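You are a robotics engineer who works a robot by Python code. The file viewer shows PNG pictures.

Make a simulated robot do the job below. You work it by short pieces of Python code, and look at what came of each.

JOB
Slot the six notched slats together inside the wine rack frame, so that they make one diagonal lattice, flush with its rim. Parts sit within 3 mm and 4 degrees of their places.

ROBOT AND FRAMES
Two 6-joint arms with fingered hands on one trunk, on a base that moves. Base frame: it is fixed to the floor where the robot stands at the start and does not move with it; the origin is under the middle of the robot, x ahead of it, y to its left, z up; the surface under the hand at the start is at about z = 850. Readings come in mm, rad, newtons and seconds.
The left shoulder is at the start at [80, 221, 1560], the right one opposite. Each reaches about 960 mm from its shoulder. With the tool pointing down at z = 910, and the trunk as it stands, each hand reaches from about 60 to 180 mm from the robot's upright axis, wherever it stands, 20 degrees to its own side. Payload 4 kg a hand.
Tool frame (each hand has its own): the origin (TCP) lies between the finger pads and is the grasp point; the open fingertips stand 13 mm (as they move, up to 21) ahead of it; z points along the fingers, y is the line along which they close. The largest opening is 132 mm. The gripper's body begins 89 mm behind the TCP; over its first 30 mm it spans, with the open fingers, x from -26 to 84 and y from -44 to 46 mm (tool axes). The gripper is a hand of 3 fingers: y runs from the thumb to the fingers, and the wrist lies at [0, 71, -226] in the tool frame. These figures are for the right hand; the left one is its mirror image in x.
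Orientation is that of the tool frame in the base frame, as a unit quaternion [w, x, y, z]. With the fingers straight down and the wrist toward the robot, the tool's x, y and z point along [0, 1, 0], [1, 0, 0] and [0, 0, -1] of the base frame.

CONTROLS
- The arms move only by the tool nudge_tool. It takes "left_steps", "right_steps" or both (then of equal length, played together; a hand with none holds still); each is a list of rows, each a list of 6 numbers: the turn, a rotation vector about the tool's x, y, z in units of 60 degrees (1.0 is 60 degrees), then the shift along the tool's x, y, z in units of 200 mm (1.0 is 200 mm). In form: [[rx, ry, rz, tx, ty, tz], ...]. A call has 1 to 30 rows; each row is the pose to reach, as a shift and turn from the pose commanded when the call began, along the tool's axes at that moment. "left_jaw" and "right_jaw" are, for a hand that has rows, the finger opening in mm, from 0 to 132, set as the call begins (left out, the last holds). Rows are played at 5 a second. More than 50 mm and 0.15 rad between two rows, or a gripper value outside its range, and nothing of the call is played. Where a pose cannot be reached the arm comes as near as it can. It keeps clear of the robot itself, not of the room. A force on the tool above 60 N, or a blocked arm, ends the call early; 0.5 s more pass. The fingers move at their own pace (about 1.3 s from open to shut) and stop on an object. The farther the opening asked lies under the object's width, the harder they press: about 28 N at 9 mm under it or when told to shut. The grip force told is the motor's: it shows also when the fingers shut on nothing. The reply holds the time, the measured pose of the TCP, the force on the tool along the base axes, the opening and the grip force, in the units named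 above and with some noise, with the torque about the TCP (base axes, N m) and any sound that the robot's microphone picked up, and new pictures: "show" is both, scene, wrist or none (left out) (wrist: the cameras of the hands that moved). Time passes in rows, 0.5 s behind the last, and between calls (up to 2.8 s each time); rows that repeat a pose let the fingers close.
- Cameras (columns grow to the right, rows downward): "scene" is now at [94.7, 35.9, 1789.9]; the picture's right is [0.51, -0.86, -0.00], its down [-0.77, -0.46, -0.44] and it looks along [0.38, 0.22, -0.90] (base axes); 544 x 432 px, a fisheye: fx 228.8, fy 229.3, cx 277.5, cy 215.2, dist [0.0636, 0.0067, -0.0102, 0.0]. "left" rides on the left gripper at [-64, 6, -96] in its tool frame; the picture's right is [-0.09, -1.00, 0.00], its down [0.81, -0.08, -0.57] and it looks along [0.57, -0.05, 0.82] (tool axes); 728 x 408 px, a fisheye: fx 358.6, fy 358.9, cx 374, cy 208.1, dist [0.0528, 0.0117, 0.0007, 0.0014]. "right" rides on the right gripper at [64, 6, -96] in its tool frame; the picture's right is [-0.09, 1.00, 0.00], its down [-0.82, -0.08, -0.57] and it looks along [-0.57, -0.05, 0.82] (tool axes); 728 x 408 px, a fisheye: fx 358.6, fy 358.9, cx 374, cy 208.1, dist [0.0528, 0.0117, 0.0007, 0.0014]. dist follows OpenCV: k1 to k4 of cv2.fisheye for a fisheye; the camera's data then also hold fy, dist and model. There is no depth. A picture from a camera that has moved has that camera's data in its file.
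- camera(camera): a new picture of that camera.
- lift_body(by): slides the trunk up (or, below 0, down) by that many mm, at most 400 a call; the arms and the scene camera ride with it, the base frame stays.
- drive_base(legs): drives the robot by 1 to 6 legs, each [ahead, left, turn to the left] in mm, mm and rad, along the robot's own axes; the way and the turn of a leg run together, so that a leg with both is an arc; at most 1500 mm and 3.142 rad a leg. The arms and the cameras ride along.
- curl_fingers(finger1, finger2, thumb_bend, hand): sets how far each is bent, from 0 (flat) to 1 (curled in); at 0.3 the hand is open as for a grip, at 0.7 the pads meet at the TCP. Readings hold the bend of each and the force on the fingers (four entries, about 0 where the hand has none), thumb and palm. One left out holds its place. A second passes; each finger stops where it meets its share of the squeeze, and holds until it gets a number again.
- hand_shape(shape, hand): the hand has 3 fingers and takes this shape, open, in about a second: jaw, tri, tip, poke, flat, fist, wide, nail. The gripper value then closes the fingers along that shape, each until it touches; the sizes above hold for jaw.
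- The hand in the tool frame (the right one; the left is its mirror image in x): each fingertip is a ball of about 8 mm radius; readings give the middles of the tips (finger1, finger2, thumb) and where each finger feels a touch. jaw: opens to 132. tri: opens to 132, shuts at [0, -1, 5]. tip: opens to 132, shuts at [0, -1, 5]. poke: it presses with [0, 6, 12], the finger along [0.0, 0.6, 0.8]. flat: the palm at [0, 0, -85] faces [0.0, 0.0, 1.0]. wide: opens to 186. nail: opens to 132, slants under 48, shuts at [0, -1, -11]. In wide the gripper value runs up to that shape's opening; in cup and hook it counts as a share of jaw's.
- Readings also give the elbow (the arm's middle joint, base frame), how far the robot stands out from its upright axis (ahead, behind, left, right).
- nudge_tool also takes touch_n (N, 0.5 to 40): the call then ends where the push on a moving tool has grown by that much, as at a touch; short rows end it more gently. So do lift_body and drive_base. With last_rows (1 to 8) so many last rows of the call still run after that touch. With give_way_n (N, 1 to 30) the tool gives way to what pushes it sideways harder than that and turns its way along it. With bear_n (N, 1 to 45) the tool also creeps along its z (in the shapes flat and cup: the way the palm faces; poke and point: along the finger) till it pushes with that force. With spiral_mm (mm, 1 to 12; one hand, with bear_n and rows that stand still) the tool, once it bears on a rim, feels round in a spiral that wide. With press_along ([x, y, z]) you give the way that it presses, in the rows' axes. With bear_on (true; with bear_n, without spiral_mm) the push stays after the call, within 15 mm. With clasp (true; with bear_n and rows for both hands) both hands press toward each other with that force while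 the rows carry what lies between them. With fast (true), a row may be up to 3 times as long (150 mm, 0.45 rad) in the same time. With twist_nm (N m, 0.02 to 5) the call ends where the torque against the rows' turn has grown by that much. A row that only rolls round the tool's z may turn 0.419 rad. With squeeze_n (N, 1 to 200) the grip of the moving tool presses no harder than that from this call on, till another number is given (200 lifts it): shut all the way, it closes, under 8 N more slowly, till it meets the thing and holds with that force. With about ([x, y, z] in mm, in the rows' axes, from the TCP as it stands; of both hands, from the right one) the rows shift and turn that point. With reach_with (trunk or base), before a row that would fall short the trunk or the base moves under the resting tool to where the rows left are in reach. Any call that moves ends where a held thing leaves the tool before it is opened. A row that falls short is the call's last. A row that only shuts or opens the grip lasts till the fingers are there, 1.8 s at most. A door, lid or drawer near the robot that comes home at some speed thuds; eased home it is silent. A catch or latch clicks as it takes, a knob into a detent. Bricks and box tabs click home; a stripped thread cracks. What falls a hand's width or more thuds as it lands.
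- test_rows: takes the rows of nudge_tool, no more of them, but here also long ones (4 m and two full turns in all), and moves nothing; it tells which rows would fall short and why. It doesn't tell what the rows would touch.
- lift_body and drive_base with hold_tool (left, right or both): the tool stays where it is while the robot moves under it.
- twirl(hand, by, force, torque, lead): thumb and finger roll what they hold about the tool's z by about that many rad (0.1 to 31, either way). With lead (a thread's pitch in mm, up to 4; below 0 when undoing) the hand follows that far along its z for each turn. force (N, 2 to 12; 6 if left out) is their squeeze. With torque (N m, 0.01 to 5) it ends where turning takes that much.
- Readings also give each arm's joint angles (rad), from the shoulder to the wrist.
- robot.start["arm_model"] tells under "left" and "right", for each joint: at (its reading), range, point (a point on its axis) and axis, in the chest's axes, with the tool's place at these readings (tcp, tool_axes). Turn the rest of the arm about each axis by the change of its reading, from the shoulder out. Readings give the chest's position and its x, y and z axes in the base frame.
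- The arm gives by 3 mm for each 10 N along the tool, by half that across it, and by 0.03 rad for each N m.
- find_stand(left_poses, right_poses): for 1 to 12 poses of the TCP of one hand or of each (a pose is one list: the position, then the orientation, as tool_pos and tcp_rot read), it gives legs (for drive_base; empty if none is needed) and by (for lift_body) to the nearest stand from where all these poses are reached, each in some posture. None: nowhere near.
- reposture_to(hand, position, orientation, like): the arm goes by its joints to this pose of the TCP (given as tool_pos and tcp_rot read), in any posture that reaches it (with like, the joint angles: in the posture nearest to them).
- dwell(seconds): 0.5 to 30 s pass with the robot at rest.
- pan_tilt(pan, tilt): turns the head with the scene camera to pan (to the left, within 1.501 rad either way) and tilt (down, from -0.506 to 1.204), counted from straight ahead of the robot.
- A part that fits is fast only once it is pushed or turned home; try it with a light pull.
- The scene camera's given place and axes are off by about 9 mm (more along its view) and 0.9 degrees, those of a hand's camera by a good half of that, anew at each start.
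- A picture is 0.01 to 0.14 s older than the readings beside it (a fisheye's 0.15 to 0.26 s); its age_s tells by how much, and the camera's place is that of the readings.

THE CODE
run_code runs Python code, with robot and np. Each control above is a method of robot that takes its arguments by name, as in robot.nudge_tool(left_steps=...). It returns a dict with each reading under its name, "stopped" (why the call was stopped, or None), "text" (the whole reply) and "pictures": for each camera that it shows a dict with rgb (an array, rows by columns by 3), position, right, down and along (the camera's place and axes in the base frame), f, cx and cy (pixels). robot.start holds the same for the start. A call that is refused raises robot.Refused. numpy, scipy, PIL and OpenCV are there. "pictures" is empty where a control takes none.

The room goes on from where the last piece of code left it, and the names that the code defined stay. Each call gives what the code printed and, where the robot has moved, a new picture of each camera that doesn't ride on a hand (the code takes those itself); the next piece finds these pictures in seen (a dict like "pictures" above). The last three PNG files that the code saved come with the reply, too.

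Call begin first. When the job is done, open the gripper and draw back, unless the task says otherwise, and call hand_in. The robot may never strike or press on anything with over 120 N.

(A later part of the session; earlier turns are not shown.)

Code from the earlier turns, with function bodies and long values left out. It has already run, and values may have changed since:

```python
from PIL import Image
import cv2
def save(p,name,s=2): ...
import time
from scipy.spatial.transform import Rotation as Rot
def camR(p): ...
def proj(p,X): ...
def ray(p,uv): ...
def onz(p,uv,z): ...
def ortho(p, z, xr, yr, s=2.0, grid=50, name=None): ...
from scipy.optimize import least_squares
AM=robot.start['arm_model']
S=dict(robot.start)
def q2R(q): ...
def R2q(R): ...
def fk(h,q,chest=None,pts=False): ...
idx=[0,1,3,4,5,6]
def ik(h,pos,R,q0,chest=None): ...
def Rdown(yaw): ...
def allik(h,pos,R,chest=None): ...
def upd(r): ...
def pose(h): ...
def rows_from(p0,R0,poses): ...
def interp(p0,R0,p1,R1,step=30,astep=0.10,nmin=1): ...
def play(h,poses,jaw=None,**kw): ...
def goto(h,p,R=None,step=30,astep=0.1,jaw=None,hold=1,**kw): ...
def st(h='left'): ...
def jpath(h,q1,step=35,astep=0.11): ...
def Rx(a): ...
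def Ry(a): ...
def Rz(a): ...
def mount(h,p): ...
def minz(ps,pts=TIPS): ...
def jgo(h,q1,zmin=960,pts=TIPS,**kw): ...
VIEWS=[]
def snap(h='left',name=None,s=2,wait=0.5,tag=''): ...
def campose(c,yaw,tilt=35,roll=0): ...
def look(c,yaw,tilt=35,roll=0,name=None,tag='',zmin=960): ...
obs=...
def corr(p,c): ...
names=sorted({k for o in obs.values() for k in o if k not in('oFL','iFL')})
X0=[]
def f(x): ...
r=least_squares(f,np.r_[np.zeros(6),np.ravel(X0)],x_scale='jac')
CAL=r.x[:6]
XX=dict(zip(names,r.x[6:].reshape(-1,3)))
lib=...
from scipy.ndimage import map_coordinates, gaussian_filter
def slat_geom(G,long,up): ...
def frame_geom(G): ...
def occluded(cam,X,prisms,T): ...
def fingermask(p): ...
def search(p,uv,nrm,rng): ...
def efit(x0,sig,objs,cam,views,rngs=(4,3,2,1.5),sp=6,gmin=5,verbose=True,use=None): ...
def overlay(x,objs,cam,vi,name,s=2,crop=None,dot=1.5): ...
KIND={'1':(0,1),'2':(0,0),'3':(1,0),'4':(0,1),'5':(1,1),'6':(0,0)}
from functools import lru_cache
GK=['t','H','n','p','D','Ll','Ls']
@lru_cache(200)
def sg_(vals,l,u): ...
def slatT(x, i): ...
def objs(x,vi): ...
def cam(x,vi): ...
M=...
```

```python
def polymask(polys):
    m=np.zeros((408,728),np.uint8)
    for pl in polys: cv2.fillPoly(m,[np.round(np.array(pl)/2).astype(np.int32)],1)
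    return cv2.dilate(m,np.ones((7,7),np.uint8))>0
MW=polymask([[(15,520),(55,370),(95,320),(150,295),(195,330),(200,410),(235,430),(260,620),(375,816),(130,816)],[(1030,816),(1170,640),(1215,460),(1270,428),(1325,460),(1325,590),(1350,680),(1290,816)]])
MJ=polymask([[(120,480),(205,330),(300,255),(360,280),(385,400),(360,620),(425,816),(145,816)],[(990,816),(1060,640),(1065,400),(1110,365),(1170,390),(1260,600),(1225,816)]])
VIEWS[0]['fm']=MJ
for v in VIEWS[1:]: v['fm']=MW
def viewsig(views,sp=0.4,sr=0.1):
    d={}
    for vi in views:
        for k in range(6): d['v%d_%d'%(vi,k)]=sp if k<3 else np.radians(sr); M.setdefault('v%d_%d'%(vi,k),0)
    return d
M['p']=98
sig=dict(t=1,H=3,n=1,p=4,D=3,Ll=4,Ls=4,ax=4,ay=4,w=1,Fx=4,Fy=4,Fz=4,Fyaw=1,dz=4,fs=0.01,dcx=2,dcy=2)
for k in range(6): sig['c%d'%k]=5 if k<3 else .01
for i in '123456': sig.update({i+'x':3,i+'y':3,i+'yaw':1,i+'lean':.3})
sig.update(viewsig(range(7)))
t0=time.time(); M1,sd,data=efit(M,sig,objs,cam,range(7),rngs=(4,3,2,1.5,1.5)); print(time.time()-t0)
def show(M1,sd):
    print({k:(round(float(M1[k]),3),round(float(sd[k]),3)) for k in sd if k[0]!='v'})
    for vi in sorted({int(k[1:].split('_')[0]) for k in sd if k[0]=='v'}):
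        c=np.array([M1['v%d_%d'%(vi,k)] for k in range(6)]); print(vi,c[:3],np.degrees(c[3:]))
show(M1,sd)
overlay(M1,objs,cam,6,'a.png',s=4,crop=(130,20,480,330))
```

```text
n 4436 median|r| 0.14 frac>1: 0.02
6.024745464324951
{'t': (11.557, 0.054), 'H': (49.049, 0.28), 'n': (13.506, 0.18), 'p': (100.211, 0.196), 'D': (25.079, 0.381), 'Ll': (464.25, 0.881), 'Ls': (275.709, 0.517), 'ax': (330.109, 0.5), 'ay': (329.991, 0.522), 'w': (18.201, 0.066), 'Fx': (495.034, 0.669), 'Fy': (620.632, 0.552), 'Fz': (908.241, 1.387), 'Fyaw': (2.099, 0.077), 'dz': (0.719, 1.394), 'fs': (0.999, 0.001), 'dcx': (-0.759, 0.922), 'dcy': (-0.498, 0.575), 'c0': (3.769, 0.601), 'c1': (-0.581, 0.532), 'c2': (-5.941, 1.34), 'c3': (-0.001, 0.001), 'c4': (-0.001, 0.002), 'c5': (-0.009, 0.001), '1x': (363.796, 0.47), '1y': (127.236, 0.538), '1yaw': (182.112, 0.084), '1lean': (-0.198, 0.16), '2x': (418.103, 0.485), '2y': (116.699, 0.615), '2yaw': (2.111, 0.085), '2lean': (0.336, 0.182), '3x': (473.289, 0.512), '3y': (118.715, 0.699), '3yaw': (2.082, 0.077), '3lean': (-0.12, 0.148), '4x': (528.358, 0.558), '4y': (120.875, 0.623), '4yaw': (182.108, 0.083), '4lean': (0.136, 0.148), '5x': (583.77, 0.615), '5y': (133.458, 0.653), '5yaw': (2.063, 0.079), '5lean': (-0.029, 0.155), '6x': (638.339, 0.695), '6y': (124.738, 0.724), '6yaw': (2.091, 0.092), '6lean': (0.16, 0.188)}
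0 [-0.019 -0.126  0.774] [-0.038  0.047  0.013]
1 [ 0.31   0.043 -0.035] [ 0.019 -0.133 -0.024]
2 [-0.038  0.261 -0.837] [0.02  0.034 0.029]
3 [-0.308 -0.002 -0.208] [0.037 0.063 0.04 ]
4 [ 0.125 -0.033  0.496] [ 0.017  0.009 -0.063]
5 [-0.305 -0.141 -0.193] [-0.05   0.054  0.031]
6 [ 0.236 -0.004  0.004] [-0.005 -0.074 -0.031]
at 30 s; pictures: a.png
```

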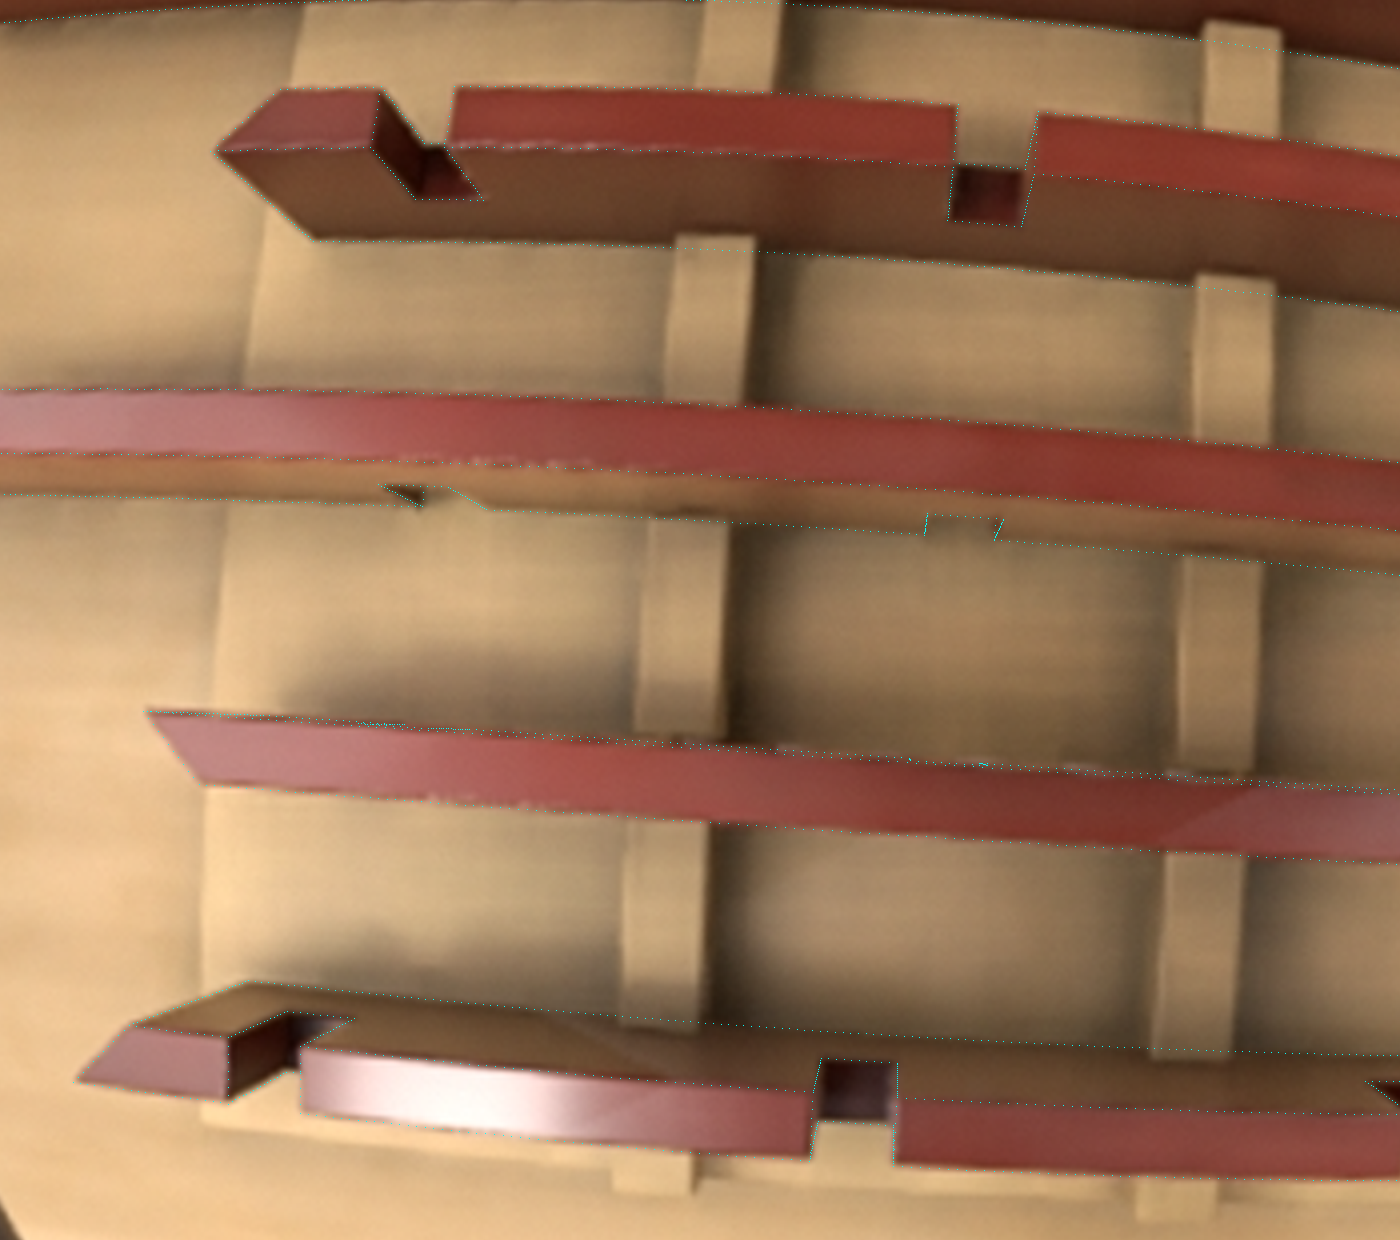

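```python
M=M1
def margin(h,q):
    rg=np.array(AM[h]['range']); return np.minimum(q-rg[:,0],rg[:,1]-q)[idx].min()
def bestA(h,pos,R,chest):
    best=None
    for q5,q6,q7 in [(0.5,-1.5,1.5),(-.5,-1.5,-1.5)]:
        q,e=ik(h,np.array(pos,float),R,[0,0.4,0,1.2,q5,q6,q7],chest)
        if e<1 and q[5]<0 and (best is None or margin(h,q)>margin(h,best)): best=q
    return best
print(S['chest position'],S['trunk travel left (down, up)'])
FC=np.array([M['Fx'],M['Fy']])
tasks={'p1':((364,127),2),'p2':((418,117),2),'p3':((473,119),182),'p4':((528,121),182),'p5':((584,133),182),'p6':((638,125),182),'p4b':((528,121),2)}
for d in (47,137,227,317):
    c=FC+100*Rz(d)[:2,0]; tasks['d%d'%d]=(c,227 if d in(47,227) else 137)
for by in (280,350):
  for dz in (0,-80,-160):
    ch=np.array(S['chest position'])+[0,by,dz]; s=''
    for k,(c,yaw) in tasks.items():
        qs=[bestA('left',(c[0],c[1],z),Rdown(yaw),ch) for z in (880,960)]
        s+=' %s:'%k+'/'.join('--' if q is None else '%.2f'%margin('left',q) for q in qs)
    print(by,dz,s)
```

```text
[1.3, -0.7, 1559.7] [-812.0, 28.0]
280 0  p1:0.24/-- p2:0.18/0.05 p3:0.87/0.84 p4:0.60/0.84 p5:--/0.81 p6:--/-- p4b:--/-- d47:0.59/0.46 d137:0.62/0.44 d227:0.90/0.67 d317:0.95/0.75
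280 -80  p1:--/-- p2:0.05/-- p3:0.84/0.64 p4:0.84/0.71 p5:0.81/0.66 p6:--/0.68 p4b:--/0.01 d47:0.46/0.37 d137:0.44/0.26 d227:0.67/0.46 d317:0.75/0.55
280 -160  p1:--/-- p2:--/-- p3:0.64/0.46 p4:0.71/0.54 p5:0.66/0.56 p6:0.68/0.57 p4b:0.01/-- d47:0.37/0.30 d137:0.26/0.08 d227:0.46/0.29 d317:0.55/0.37
350 0  p1:--/0.14 p2:--/0.28 p3:0.30/0.88 p4:--/0.67 p5:--/-- p6:--/-- p4b:--/-- d47:0.75/0.61 d137:0.72/0.54 d227:0.85/0.66 d317:0.92/0.77
350 -80  p1:0.14/-- p2:0.28/-- p3:0.88/0.67 p4:0.67/0.77 p5:--/0.80 p6:--/-- p4b:--/-- d47:0.61/0.51 d137:0.54/0.35 d227:0.66/0.47 d317:0.77/0.62
350 -160  p1:--/-- p2:--/-- p3:0.67/0.49 p4:0.77/0.59 p5:0.80/0.69 p6:--/0.69 p4b:--/0.05 d47:0.51/0.42 d137:0.35/0.16 d227:0.47/0.26 d317:0.62/0.43
at 30 s; pictures: none, as the robot has not moved
```

```python
for by,dz in ((315,0),(315,28),(315,-200)):
    ch=np.array(S['chest position'])+[0,by,dz]; s=''
    for k,(c,yaw) in tasks.items():
        qs=[bestA('left',(c[0],c[1],z),Rdown(yaw),ch) for z in (885,960)]
        s+=' %s:'%k+'/'.join('--' if q is None else '%.2f'%margin('left',q) for q in qs)
    print(by,dz,s)
r=upd(robot.drive_base(legs=[[0,315,0]])); print(r['text'])
```

```text
315 0  p1:0.31/0.06 p2:--/0.13 p3:0.72/0.85 p4:0.18/0.88 p5:--/0.62 p6:--/-- p4b:--/-- d47:0.66/0.53 d137:0.65/0.48 d227:0.91/0.68 d317:0.97/0.78
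315 28  p1:0.18/0.14 p2:--/0.25 p3:0.47/0.93 p4:--/0.74 p5:--/0.34 p6:--/-- p4b:--/-- d47:0.72/0.57 d137:0.72/0.55 d227:0.97/0.76 d317:1.05/0.85
315 -200  p1:--/-- p2:--/-- p3:0.55/0.39 p4:0.64/0.48 p5:0.67/0.57 p6:0.69/0.59 p4b:--/-- d47:0.39/0.32 d137:0.20/0.03 d227:0.37/0.20 d317:0.48/0.30
clock: 32.1
left_tool_pos: [428.8, 435.3, 1012.5]
left_tcp_rot: [0.3, -0.016, 0.954, 0.007]
left_ft_force: [0.6, 1.4, 0.4]
left_torque: [0.04, 0.02, -0.01]
left_opening: 183.7
left_gripper_force: 0.1
left_shape: wide
left_bend: [0.03, 0.03, 0.21]
left_finger forces: [0.0, 0.0, 0.0, 0.0, 0.0, 0.0]
left_fingertips: [[-10.7, 101.4, -11.8], [11.9, 101.6, -12.1], [-0.3, -102.1, -14.3]]
left_joint angles: [-0.138, -0.442, 0.0, 2.101, 0.691, -1.065, 1.36]
left_elbow: [-43.7, 551.0, 1206.0]
right_tool_pos: [562.7, -34.5, 1165.1]
right_tcp_rot: [0.461, 0.642, 0.497, 0.358]
right_ft_force: [0.5, 0.6, 0.0]
right_torque: [-0.01, 0.02, 0.02]
right_opening: 131.9
right_gripper_force: 0.0
right_shape: jaw
right_bend: [0.3, 0.3, 0.3]
right_finger forces: [0.0, 0.0, 0.1, 0.1, 0.0, 0.0]
right_fingertips: [[11.3, 73.1, 5.6], [-11.8, 73.7, 4.9], [0.1, -74.6, 4.0]]
right_joint angles: [0.25, -0.143, 0.0, 2.187, -0.002, -1.494, 0.002]
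right_elbow: [65.7, 95.0, 1182.7]
trunk travel left (down, up): [-812.0, 28.0]
robot x, y, heading: [-2.0, 313.0, 0.004]
stands out: [605.0, 290.0, 298.0, 375.0]
chest position: [0.9, 309.8, 1559.4]
chest axes: [[1.0, -0.0008, -0.001], [0.0008, 1.0, 0.0026], [0.001, -0.0026, 1.0]]
head pan, tilt: [0.532, 1.114]
at 32 s; pictures: scene
```

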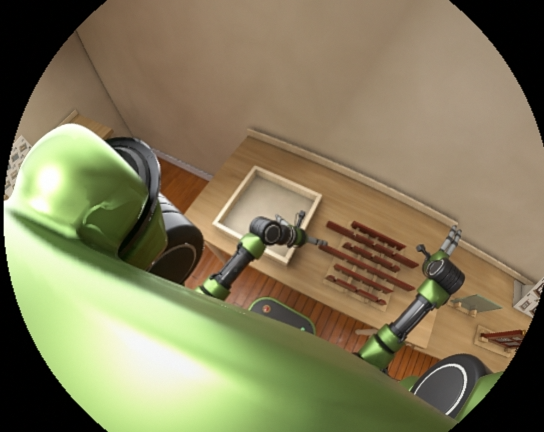

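```python
def lookw(*a,**k):
    p=look(*a,**k)
    if p is not None: p['fm']=MW
    return p
n0=len(VIEWS)
lookw((470,620,1180),92,tag='frame')
lookw((480,620,1230),137,tag='frame',name='a.png')
lookw((440,560,1130),137,tilt=10,tag='frame',name='b.png')
lookw((560,700,1110),137,tilt=0,tag='frame',name='c.png')
vs=list(range(n0,len(VIEWS)))
sig=dict(Fx=4,Fy=4,Fz=4,Fyaw=1)
for vi in vs:
    viewsig([vi])
    Mx,sd,_=efit(M,sig,objs,cam,[vi],rngs=(6,4,2,1.5),use=lambda n,v:n=='F'); show(Mx,sd)
```

```text
view 7 frame [ 477.1  623.  1178. ]
view 8 frame [ 485.8  621.2 1226.9]
view 9 frame [ 446.   560.6 1126.2]
view 10 frame [ 563.5  700.  1106. ]
n 312 median|r| 0.16 frac>1: 0.00
{'Fx': (495.134, 0.124), 'Fy': (622.027, 0.082), 'Fz': (909.272, 0.119), 'Fyaw': (2.134, 0.04)}
n 361 median|r| 0.14 frac>1: 0.00
{'Fx': (493.627, 0.091), 'Fy': (620.026, 0.096), 'Fz': (909.249, 0.124), 'Fyaw': (2.184, 0.043)}
n 224 median|r| 0.12 frac>1: 0.00
{'Fx': (492.2, 0.749), 'Fy': (618.143, 0.726), 'Fz': (904.589, 1.332), 'Fyaw': (2.15, 0.037)}
n 314 median|r| 0.18 frac>1: 0.00
{'Fx': (493.885, 0.114), 'Fy': (620.574, 0.12), 'Fz': (907.95, 0.088), 'Fyaw': (2.128, 0.052)}
at 42 s; pictures: scene, a.png, b.png, c.png
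```

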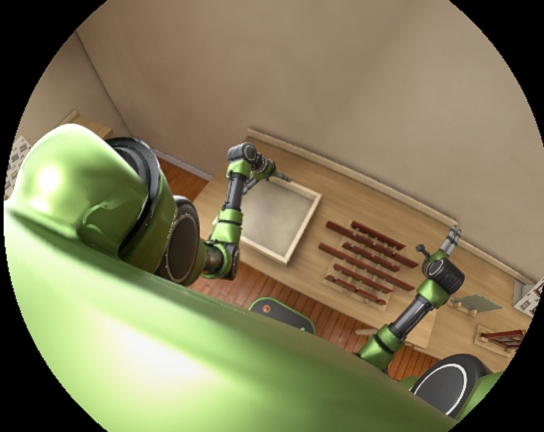

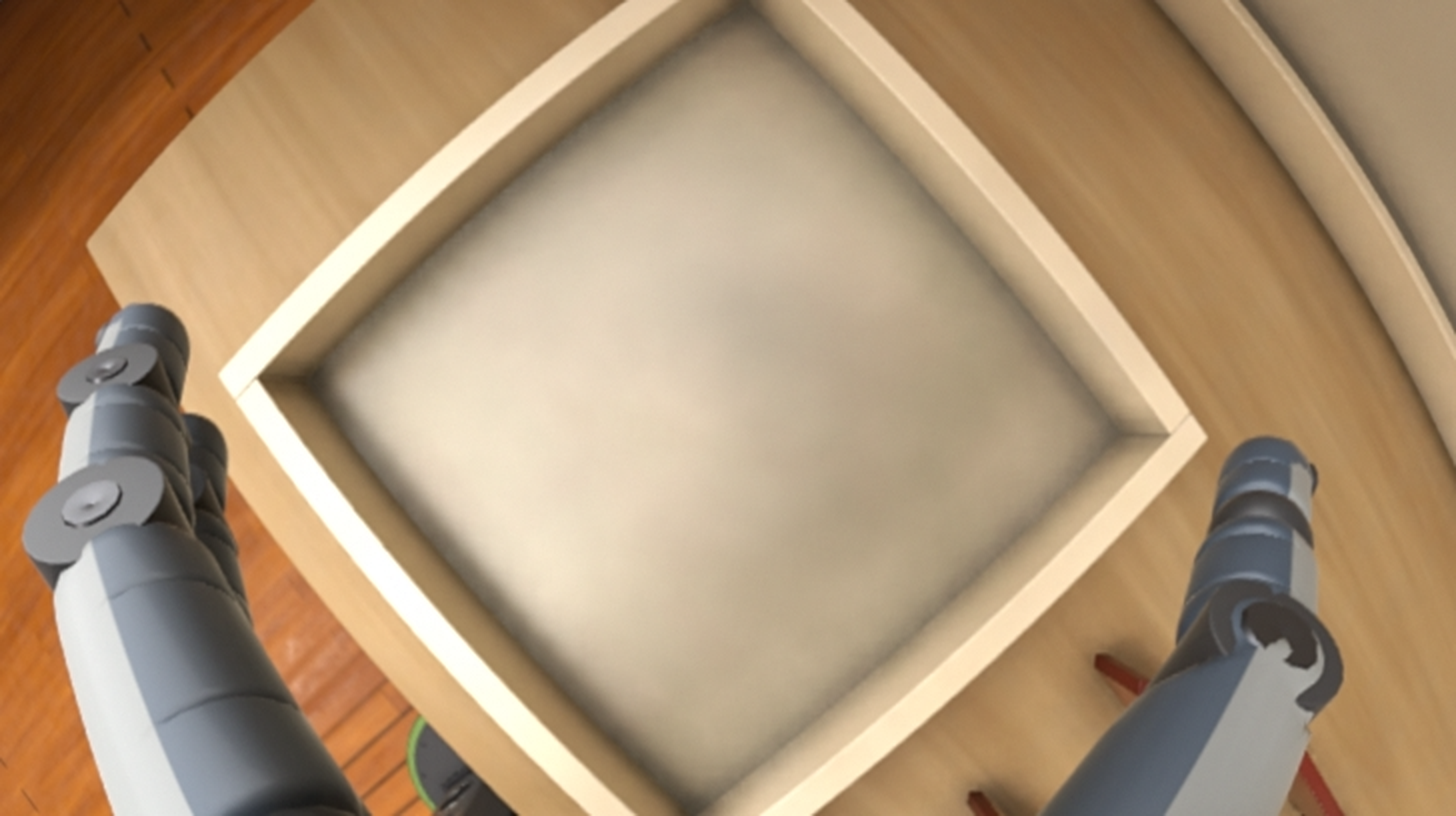

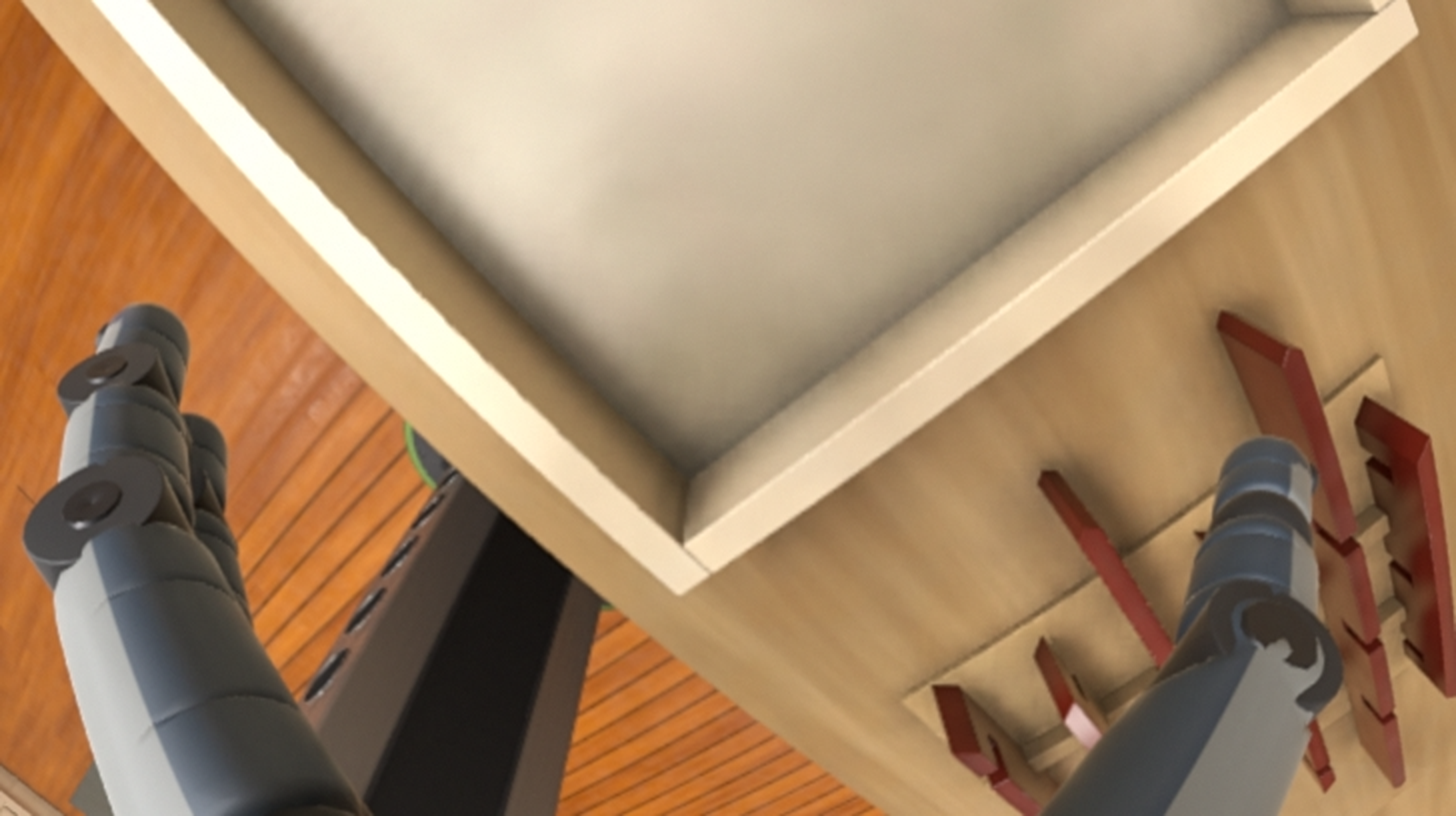

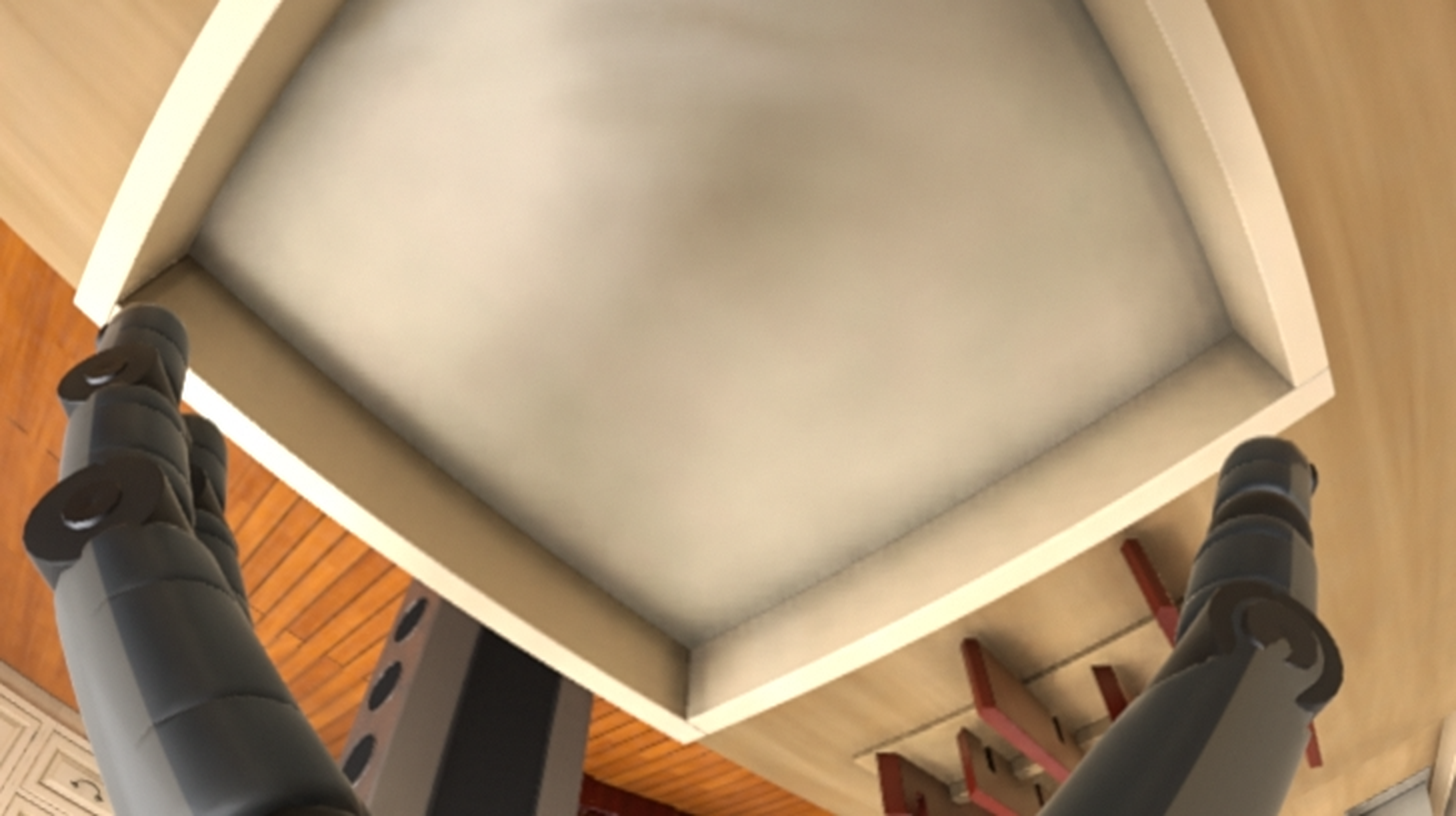

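```python
A=[];B=[];Fs=[]
for i in range(6):
    r=upd(robot.dwell(seconds=0.5)); p=robot.camera(camera='left')['pictures']['left']
    A.append(np.r_[S['left_tool_pos'],S['left_tcp_rot']]); B.append(np.r_[p['position'],p['along'],p['right']]); Fs.append(np.r_[S['left_ft_force'],S['left_torque']])
np.set_printoptions(precision=4)
print(np.array(A)); print(np.array(B)); print(np.array(Fs))
np.set_printoptions(precision=3)
print(r['text'])
```

```text
[[ 525.     649.4   1009.      -0.002   -0.403    0.915   -0.002]
 [ 525.     649.4   1009.1     -0.002   -0.403    0.915   -0.002]
 [ 525.     649.4   1009.1     -0.002   -0.403    0.915   -0.002]
 [ 525.     649.4   1009.1     -0.002   -0.403    0.915   -0.002]
 [ 525.     649.4   1009.1     -0.002   -0.403    0.915   -0.002]
 [ 525.     649.4   1009.1     -0.002   -0.403    0.915   -0.002]]
[[ 563.4     700.     1105.9      -0.3486   -0.4602   -0.8165    0.7955   -0.6059    0.0018]
 [ 563.4     700.     1106.       -0.3486   -0.4601   -0.8166    0.7955   -0.6059    0.0019]
 [ 563.4     700.     1106.       -0.3486   -0.4601   -0.8166    0.7955   -0.6059    0.0019]
 [ 563.4     700.     1106.       -0.3486   -0.4601   -0.8166    0.7955   -0.6059    0.0018]
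 [ 563.4     700.     1106.       -0.3486   -0.4601   -0.8165    0.7955   -0.6059    0.0019]
 [ 563.4     700.     1106.       -0.3486   -0.4601   -0.8166    0.7955   -0.6059    0.0018]]
[[ 0.7   0.1   0.3  -0.03  0.01  0.  ]
 [ 0.   -0.4  -0.8   0.03  0.02 -0.01]
 [-0.7  -0.1  -0.3   0.    0.   -0.02]
 [-0.4  -0.8  -0.2  -0.01  0.01  0.03]
 [-0.5   0.1  -0.8  -0.01 -0.01  0.03]
 [ 0.5  -0.5   0.3  -0.02  0.03 -0.02]]
clock: 45.1
left_tool_pos: [525.0, 649.4, 1009.1]
left_tcp_rot: [-0.002, -0.403, 0.915, -0.002]
left_ft_force: [0.5, -0.5, 0.3]
left_mean force: [0.22, 0.4, -0.19]
left_torque: [-0.02, 0.03, -0.02]
left_opening: 183.7
left_gripper_force: 0.1
left_shape: wide
left_bend: [0.03, 0.03, 0.21]
left_finger forces: [0.1, 0.0, 0.0, 0.0, 0.0, 0.0]
left_fingertips: [[-10.7, 101.4, -11.8], [11.9, 101.6, -12.1], [-0.3, -102.1, -14.3]]
left_joint angles: [0.396, 0.12, 0.0, 1.691, 0.63, -1.492, 2.056]
left_elbow: [155.2, 568.5, 1195.5]
right_tool_pos: [564.0, -30.9, 1165.5]
right_tcp_rot: [0.462, 0.641, 0.498, 0.358]
right_ft_force: [-0.6, 0.5, 0.6]
right_mean force: [-0.29, -0.36, 0.05]
right_torque: [0.05, 0.02, 0.01]
right_opening: 131.9
right_gripper_force: 0.1
right_shape: jaw
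right_bend: [0.3, 0.3, 0.3]
right_finger forces: [0.1, 0.1, 0.0, 0.0, 0.0, 0.1]
right_fingertips: [[11.3, 73.1, 5.6], [-11.8, 73.7, 4.9], [0.1, -74.6, 4.0]]
right_joint angles: [0.25, -0.145, 0.0, 2.19, -0.002, -1.494, 0.0]
right_elbow: [66.2, 98.8, 1185.0]
trunk travel left (down, up): [-812.0, 28.0]
robot x, y, heading: [-2.0, 313.4, 0.004]
stands out: [616.0, 290.0, 449.0, 372.0]
chest position: [2.5, 314.0, 1559.2]
chest axes: [[1.0, -0.0007, -0.0018], [0.0007, 1.0, -0.0002], [0.0018, 0.0002, 1.0]]
head pan, tilt: [0.532, 1.114]
at 45 s; pictures: scene
```

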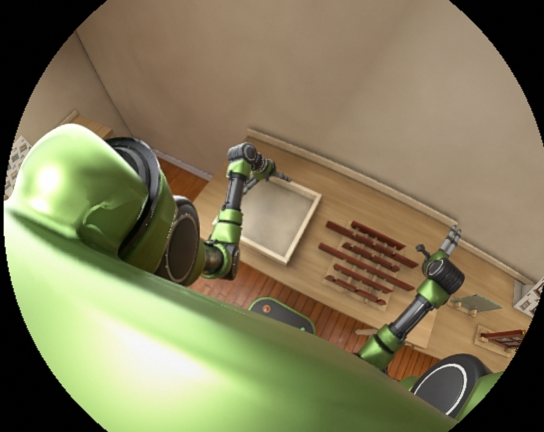

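```python
print(fk('right',[0.55,-0.3,0,2.4,0,-1.4,0]))
jgo('right',[0.55,-0.3,0,2.4,0,-1.4,0],zmin=1050); st('right')
def lookq(c,yaw,tilt,seed,name=None,tag='',roll=0,zmin=960):
    p,R=campose(c,yaw,tilt,roll)
    q,e=ik('left',p,R,seed)
    if e>1: print('no ik',c,yaw,q,e); return
    if jgo('left',q,zmin=zmin) is None: return
    v=snap(name=name,tag=tag,wait=1.0); v['fm']=MW; return v
n1=len(VIEWS)
SP=[0.2,0.2,0,1.6,0.6,-1.5,1.5]; SN=[0,0.2,0,1.6,-0.6,-1.5,-1.5]
lookq((600,620,1130),92,5,SP,tag='frame')
lookq((520,640,1170),60,45,SP,tag='frame')
lookq((430,690,1120),227,0,SN,tag='frame',name='a.png')
lookq((460,650,1200),227,20,SN,tag='frame',name='b.png')
lookq((420,620,1140),262,0,SN,tag='frame',name='c.png')
st()
```

```text
(array([ 460.893, -143.359, 1221.853]), array([[ 0.523,  0.145,  0.84 ],
       [ 0.852, -0.09 , -0.515],
       [ 0.001,  0.985, -0.171]]))
right t=48 pos [ 465.3 -144.2 1220.1] yaw -32.43 z [ 0.841 -0.512 -0.173] F [0.7, 0.2, 0.1] T [-0.02, -0.01, -0.03] open 131.9 grip 0.1 q [ 0.56 -0.3   0.    2.4   0.01 -1.4  -0.01]
view 11 frame [ 604.7  619.7 1126.6]
view 12 frame [ 525.6  637.8 1167. ]
view 13 frame [ 435.8  690.9 1116.9]
view 14 frame [ 465.8  654.1 1196. ]
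view 15 frame [ 425.5  621.4 1136.6]
left t=68 pos [ 488.4  620.1 1039. ] yaw -98.15 z [-0.008  0.005 -1.   ] F [0.1, 1.1, 1.5] T [-0.02, 0.03, -0.04] open 183.7 grip 0.1 q [ 0.04  0.07  0.    1.84 -0.7  -1.72 -1.93]
at 67 s; pictures: scene, a.png, b.png, c.png
```

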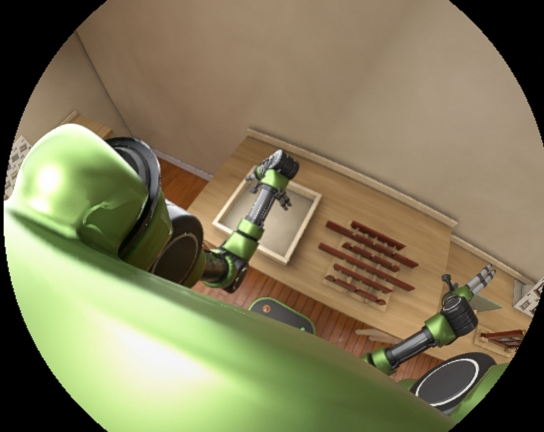

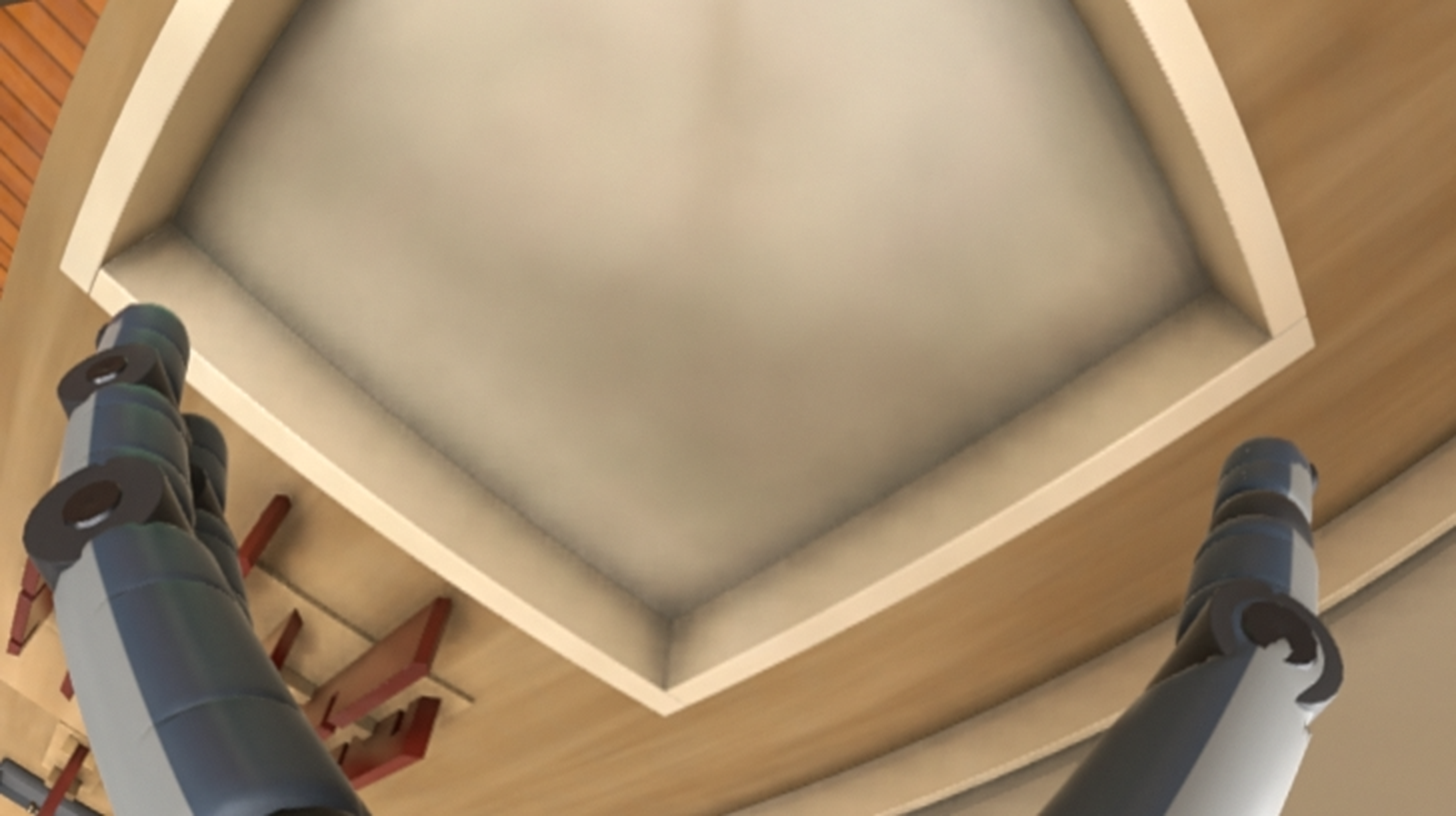

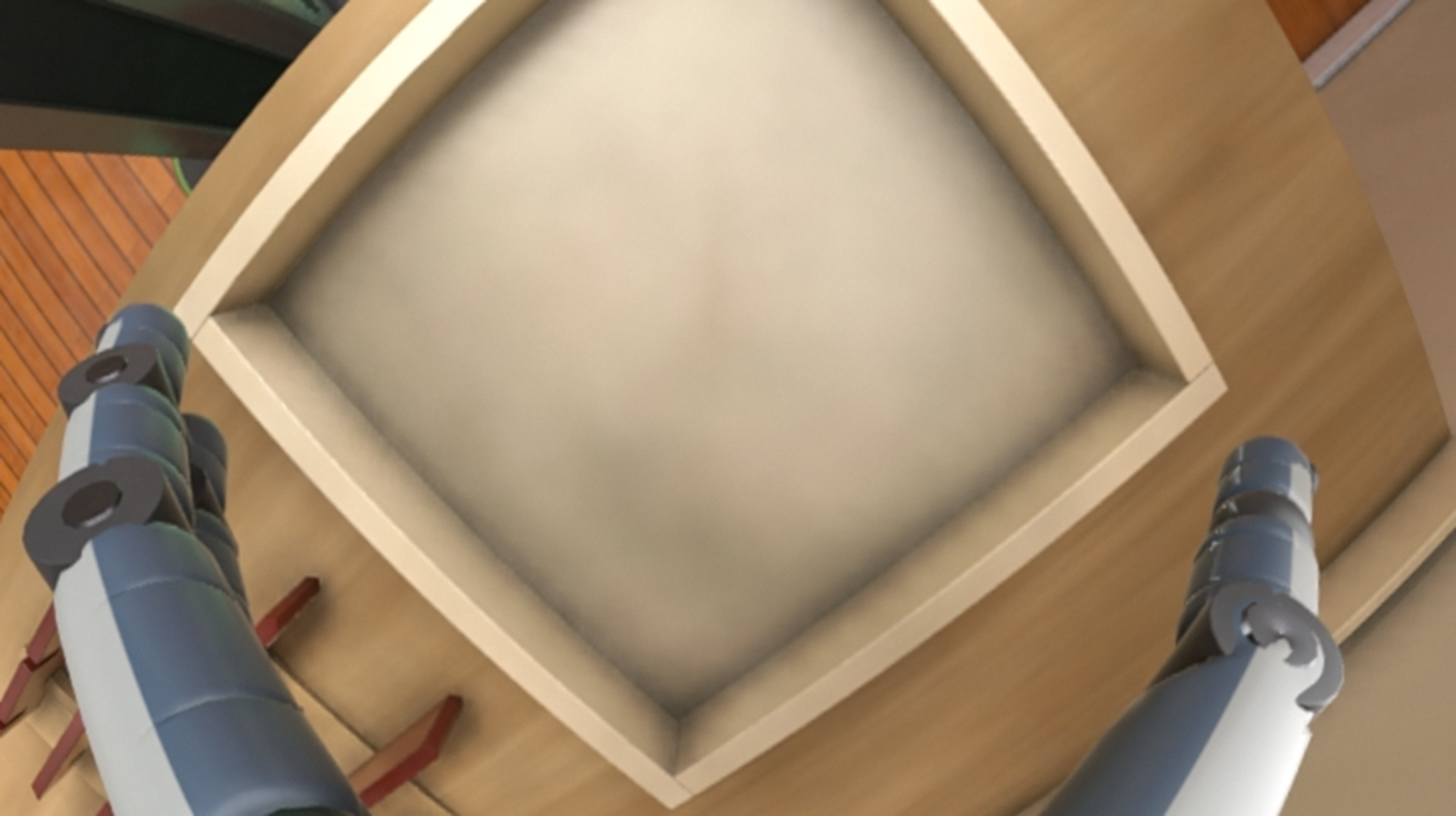

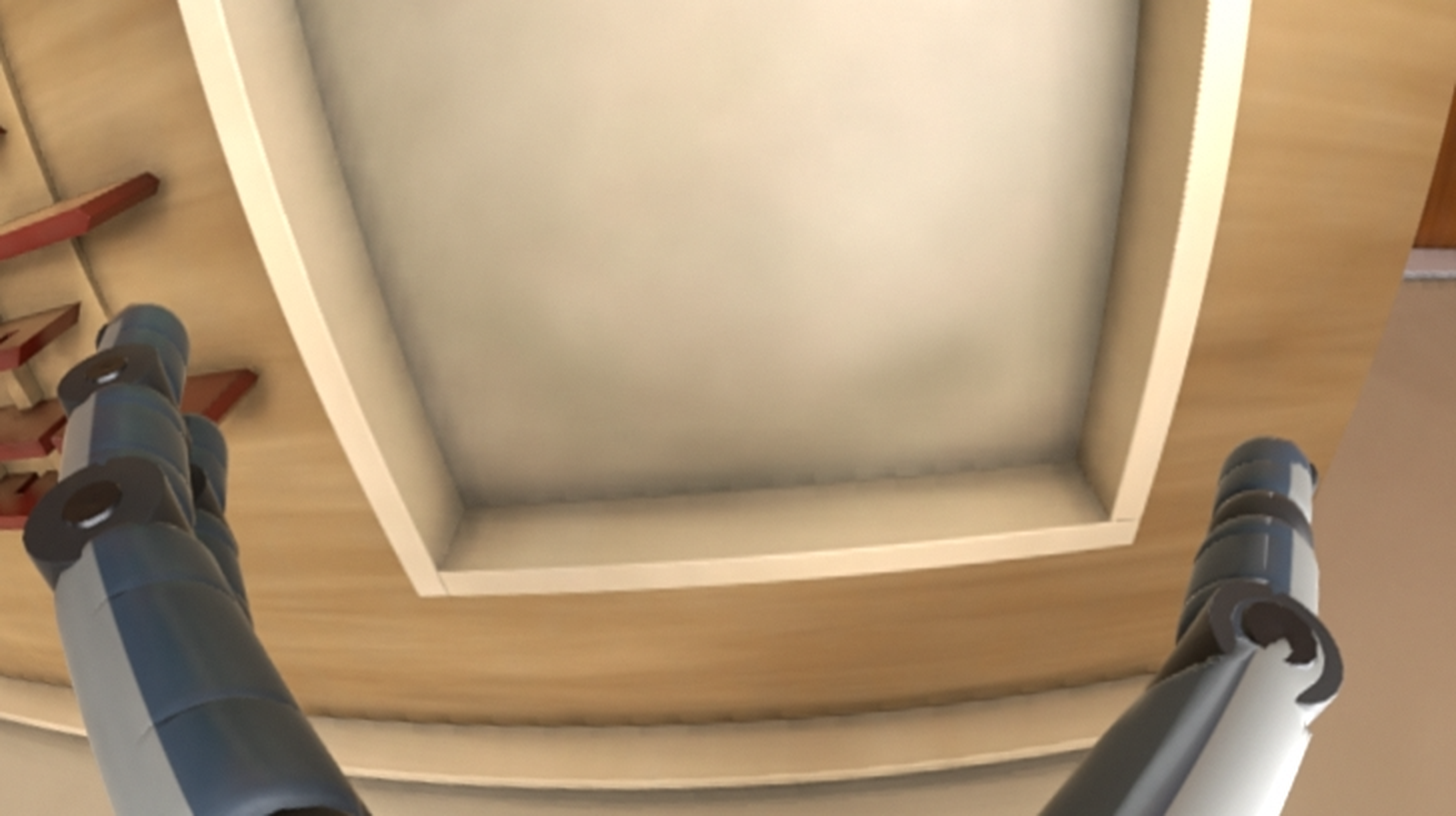

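```python
print(fk('right',[0.6,0.0,0,2.35,0,-1.5,0],pts=True))
jgo('right',[0.6,0.0,0,2.35,0,-1.5,0],zmin=1050); st('right')
goto('left',(500,480,1130),Rdown(215)@Rx(-10)); st()
r=upd(robot.lift_body(by=-130)); st(); print(S['chest position'],S['trunk travel left (down, up)'])
```

```text
(array([ 515.761, -210.253, 1323.027]), array([[ 0.565,  0.017,  0.825],
       [ 0.825, -0.014, -0.565],
       [ 0.002,  1.   , -0.022]]), [array([  76.3  ,   90.038, 1663.466]), array([  76.494,   90.194, 1559.866]), array([  76.697,   90.247, 1447.343]), array([ 108.563,   69.07 , 1184.923]), array([ 194.672,    9.92 , 1234.928]), array([ 330.846,  -83.81 , 1398.586]), array([ 374.314, -113.518, 1352.42 ])])
right t=69 pos [ 519.3 -208.3 1320.9] yaw -27.15 z [ 0.821 -0.57  -0.029] F [0.6, -0.2, 0.0] T [0.01, 0.01, -0.01] open 131.9 grip 0.0 q [ 0.6  -0.    0.    2.35 -0.   -1.5   0.  ]
left t=72 pos [ 499.5  480.3 1129.9] yaw -145.14 z [-0.145 -0.102 -0.984] F [-1.0, 0.0, 0.6] T [0.02, 0.02, -0.02] open 183.7 grip 0.0 q [-0.18  0.17  0.    2.03 -0.37 -1.79 -2.51]
left t=74 pos [ 498.7  481.7 1000. ] yaw -145.04 z [-0.145 -0.102 -0.984] F [0.7, 0.5, 0.6] T [0.02, 0.02, -0.01] open 183.7 grip 0.1 q [-0.18  0.17  0.    2.03 -0.37 -1.8  -2.51]
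[2.6, 312.6, 1429.4] [-682.0, 158.0]
at 74 s; pictures: scene
```

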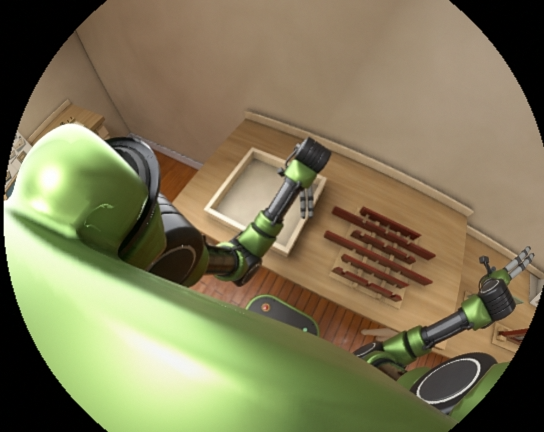

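```python
lookq((520,330,1130),182,0,S['left_joint angles'],tag='slat',name='a.png')
lookq((540,220,1110),182,0,S['left_joint angles'],tag='slat',name='b.png')
lookq((440,200,1130),215,0,S['left_joint angles'],tag='slat',name='c.png')
st()
vs=list(range(len(VIEWS)))
sig=dict(t=1,H=3,n=1,p=4,D=3,Ll=4,Ls=4,ax=4,ay=4,w=1,Fx=4,Fy=4,Fz=4,Fyaw=1,dz=4,fs=0.01,dcx=2,dcy=2)
for k in range(6): sig['c%d'%k]=5 if k<3 else .01
for i in '123456': sig.update({i+'x':3,i+'y':3,i+'yaw':1,i+'lean':.3})
sig.update(viewsig(vs,0.3,0.07))
for k in M:
    if k[0]=='v': M[k]=0
t0=time.time(); M1,sd,data=efit(M,sig,objs,cam,vs,rngs=(4,3,2,1.5,1.5)); print(time.time()-t0); show(M1,sd)
```

```text
view 16 slat [ 526.5  331.9 1124. ]
view 17 slat [ 545.   220.5 1108.6]
view 18 slat [ 447.5  201.1 1127.2]
left t=83 pos [ 488.5  153.8 1030.1] yaw -144.92 z [-0.004  0.005 -1.   ] F [-0.8, 0.2, -1.0] T [0.0, -0.05, -0.02] open 183.7 grip 0.1 q [-0.88  0.55  0.    1.52 -0.74 -1.9  -1.96]
n 10939 median|r| 0.16 frac>1: 0.01
23.68384313583374
{'t': (11.532, 0.034), 'H': (48.821, 0.152), 'n': (13.4, 0.128), 'p': (100.118, 0.112), 'D': (24.949, 0.251), 'Ll': (463.827, 0.483), 'Ls': (275.486, 0.273), 'ax': (330.081, 0.23), 'ay': (330.016, 0.229), 'w': (18.005, 0.039), 'Fx': (495.252, 0.167), 'Fy': (620.027, 0.162), 'Fz': (908.37, 0.465), 'Fyaw': (2.11, 0.03), 'dz': (0.65, 0.458), 'fs': (1.0, 0.001), 'dcx': (-0.808, 0.451), 'dcy': (-0.516, 0.337), 'c0': (4.687, 0.196), 'c1': (-0.506, 0.229), 'c2': (-5.934, 0.488), 'c3': (-0.002, 0.001), 'c4': (-0.0, 0.001), 'c5': (-0.009, 0.001), '1x': (364.411, 0.226), '1y': (126.836, 0.249), '1yaw': (182.104, 0.042), '1lean': (-0.245, 0.124), '2x': (418.649, 0.214), '2y': (116.426, 0.29), '2yaw': (2.12, 0.042), '2lean': (0.437, 0.131), '3x': (473.731, 0.208), '3y': (118.485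, 0.351), '3yaw': (2.08, 0.032), '3lean': (0.056, 0.11), '4x': (528.778, 0.213), '4y': (120.605, 0.245), '4yaw': (182.071, 0.039), '4lean': (0.234, 0.107), '5x': (584.119, 0.224), '5y': (133.181, 0.246), '5yaw': (2.073, 0.033), '5lean': (-0.123, 0.102), '6x': (638.656, 0.254), '6y': (124.685, 0.269), '6yaw': (2.082, 0.045), '6lean': (0.022, 0.129)}
0 [-0.158  0.022  0.459] [0.009 0.066 0.02 ]
1 [ 0.133  0.234 -0.28 ] [ 0.076 -0.08  -0.017]
2 [-0.12   0.277 -1.042] [0.038 0.039 0.044]
3 [-0.535  0.255  0.005] [0.067 0.086 0.048]
4 [ 0.027 -0.043  0.45 ] [ 0.005  0.029 -0.044]
5 [-0.461 -0.325 -0.109] [-0.084  0.096  0.042]
6 [ 0.018 -0.278  0.077] [-0.054 -0.033 -0.023]
7 [ 0.505 -0.041  0.656] [ 0.026 -0.082 -0.032]
8 [ 0.151 -0.262  0.639] [-0.101 -0.036 -0.058]
9 [-0.004 -0.299  0.025] [-0.022  0.048 -0.055]
10 [ 0.175 -0.028 -0.625] [-0.009 -0.049  0.   ]
11 [0.018 0.026 0.027] [0.033 0.007 0.007]
12 [0.075 0.245 0.18 ] [ 0.06  -0.032  0.011]
13 [ 0.059 -0.027 -0.189] [-0.063  0.007 -0.035]
14 [ 0.007 -0.156 -0.316] [-0.046  0.024 -0.063]
15 [ 0.359 -0.076  0.282] [-0.013 -0.13  -0.02 ]
16 [-0.022  0.563 -0.081] [ 0.081 -0.006  0.081]
17 [ 0.062  0.139 -0.027] [ 0.056 -0.006  0.022]
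18 [-0.288 -0.226 -0.132] [-0.059  0.052  0.073]
at 83 s; pictures: scene, a.png, b.png, c.png
```

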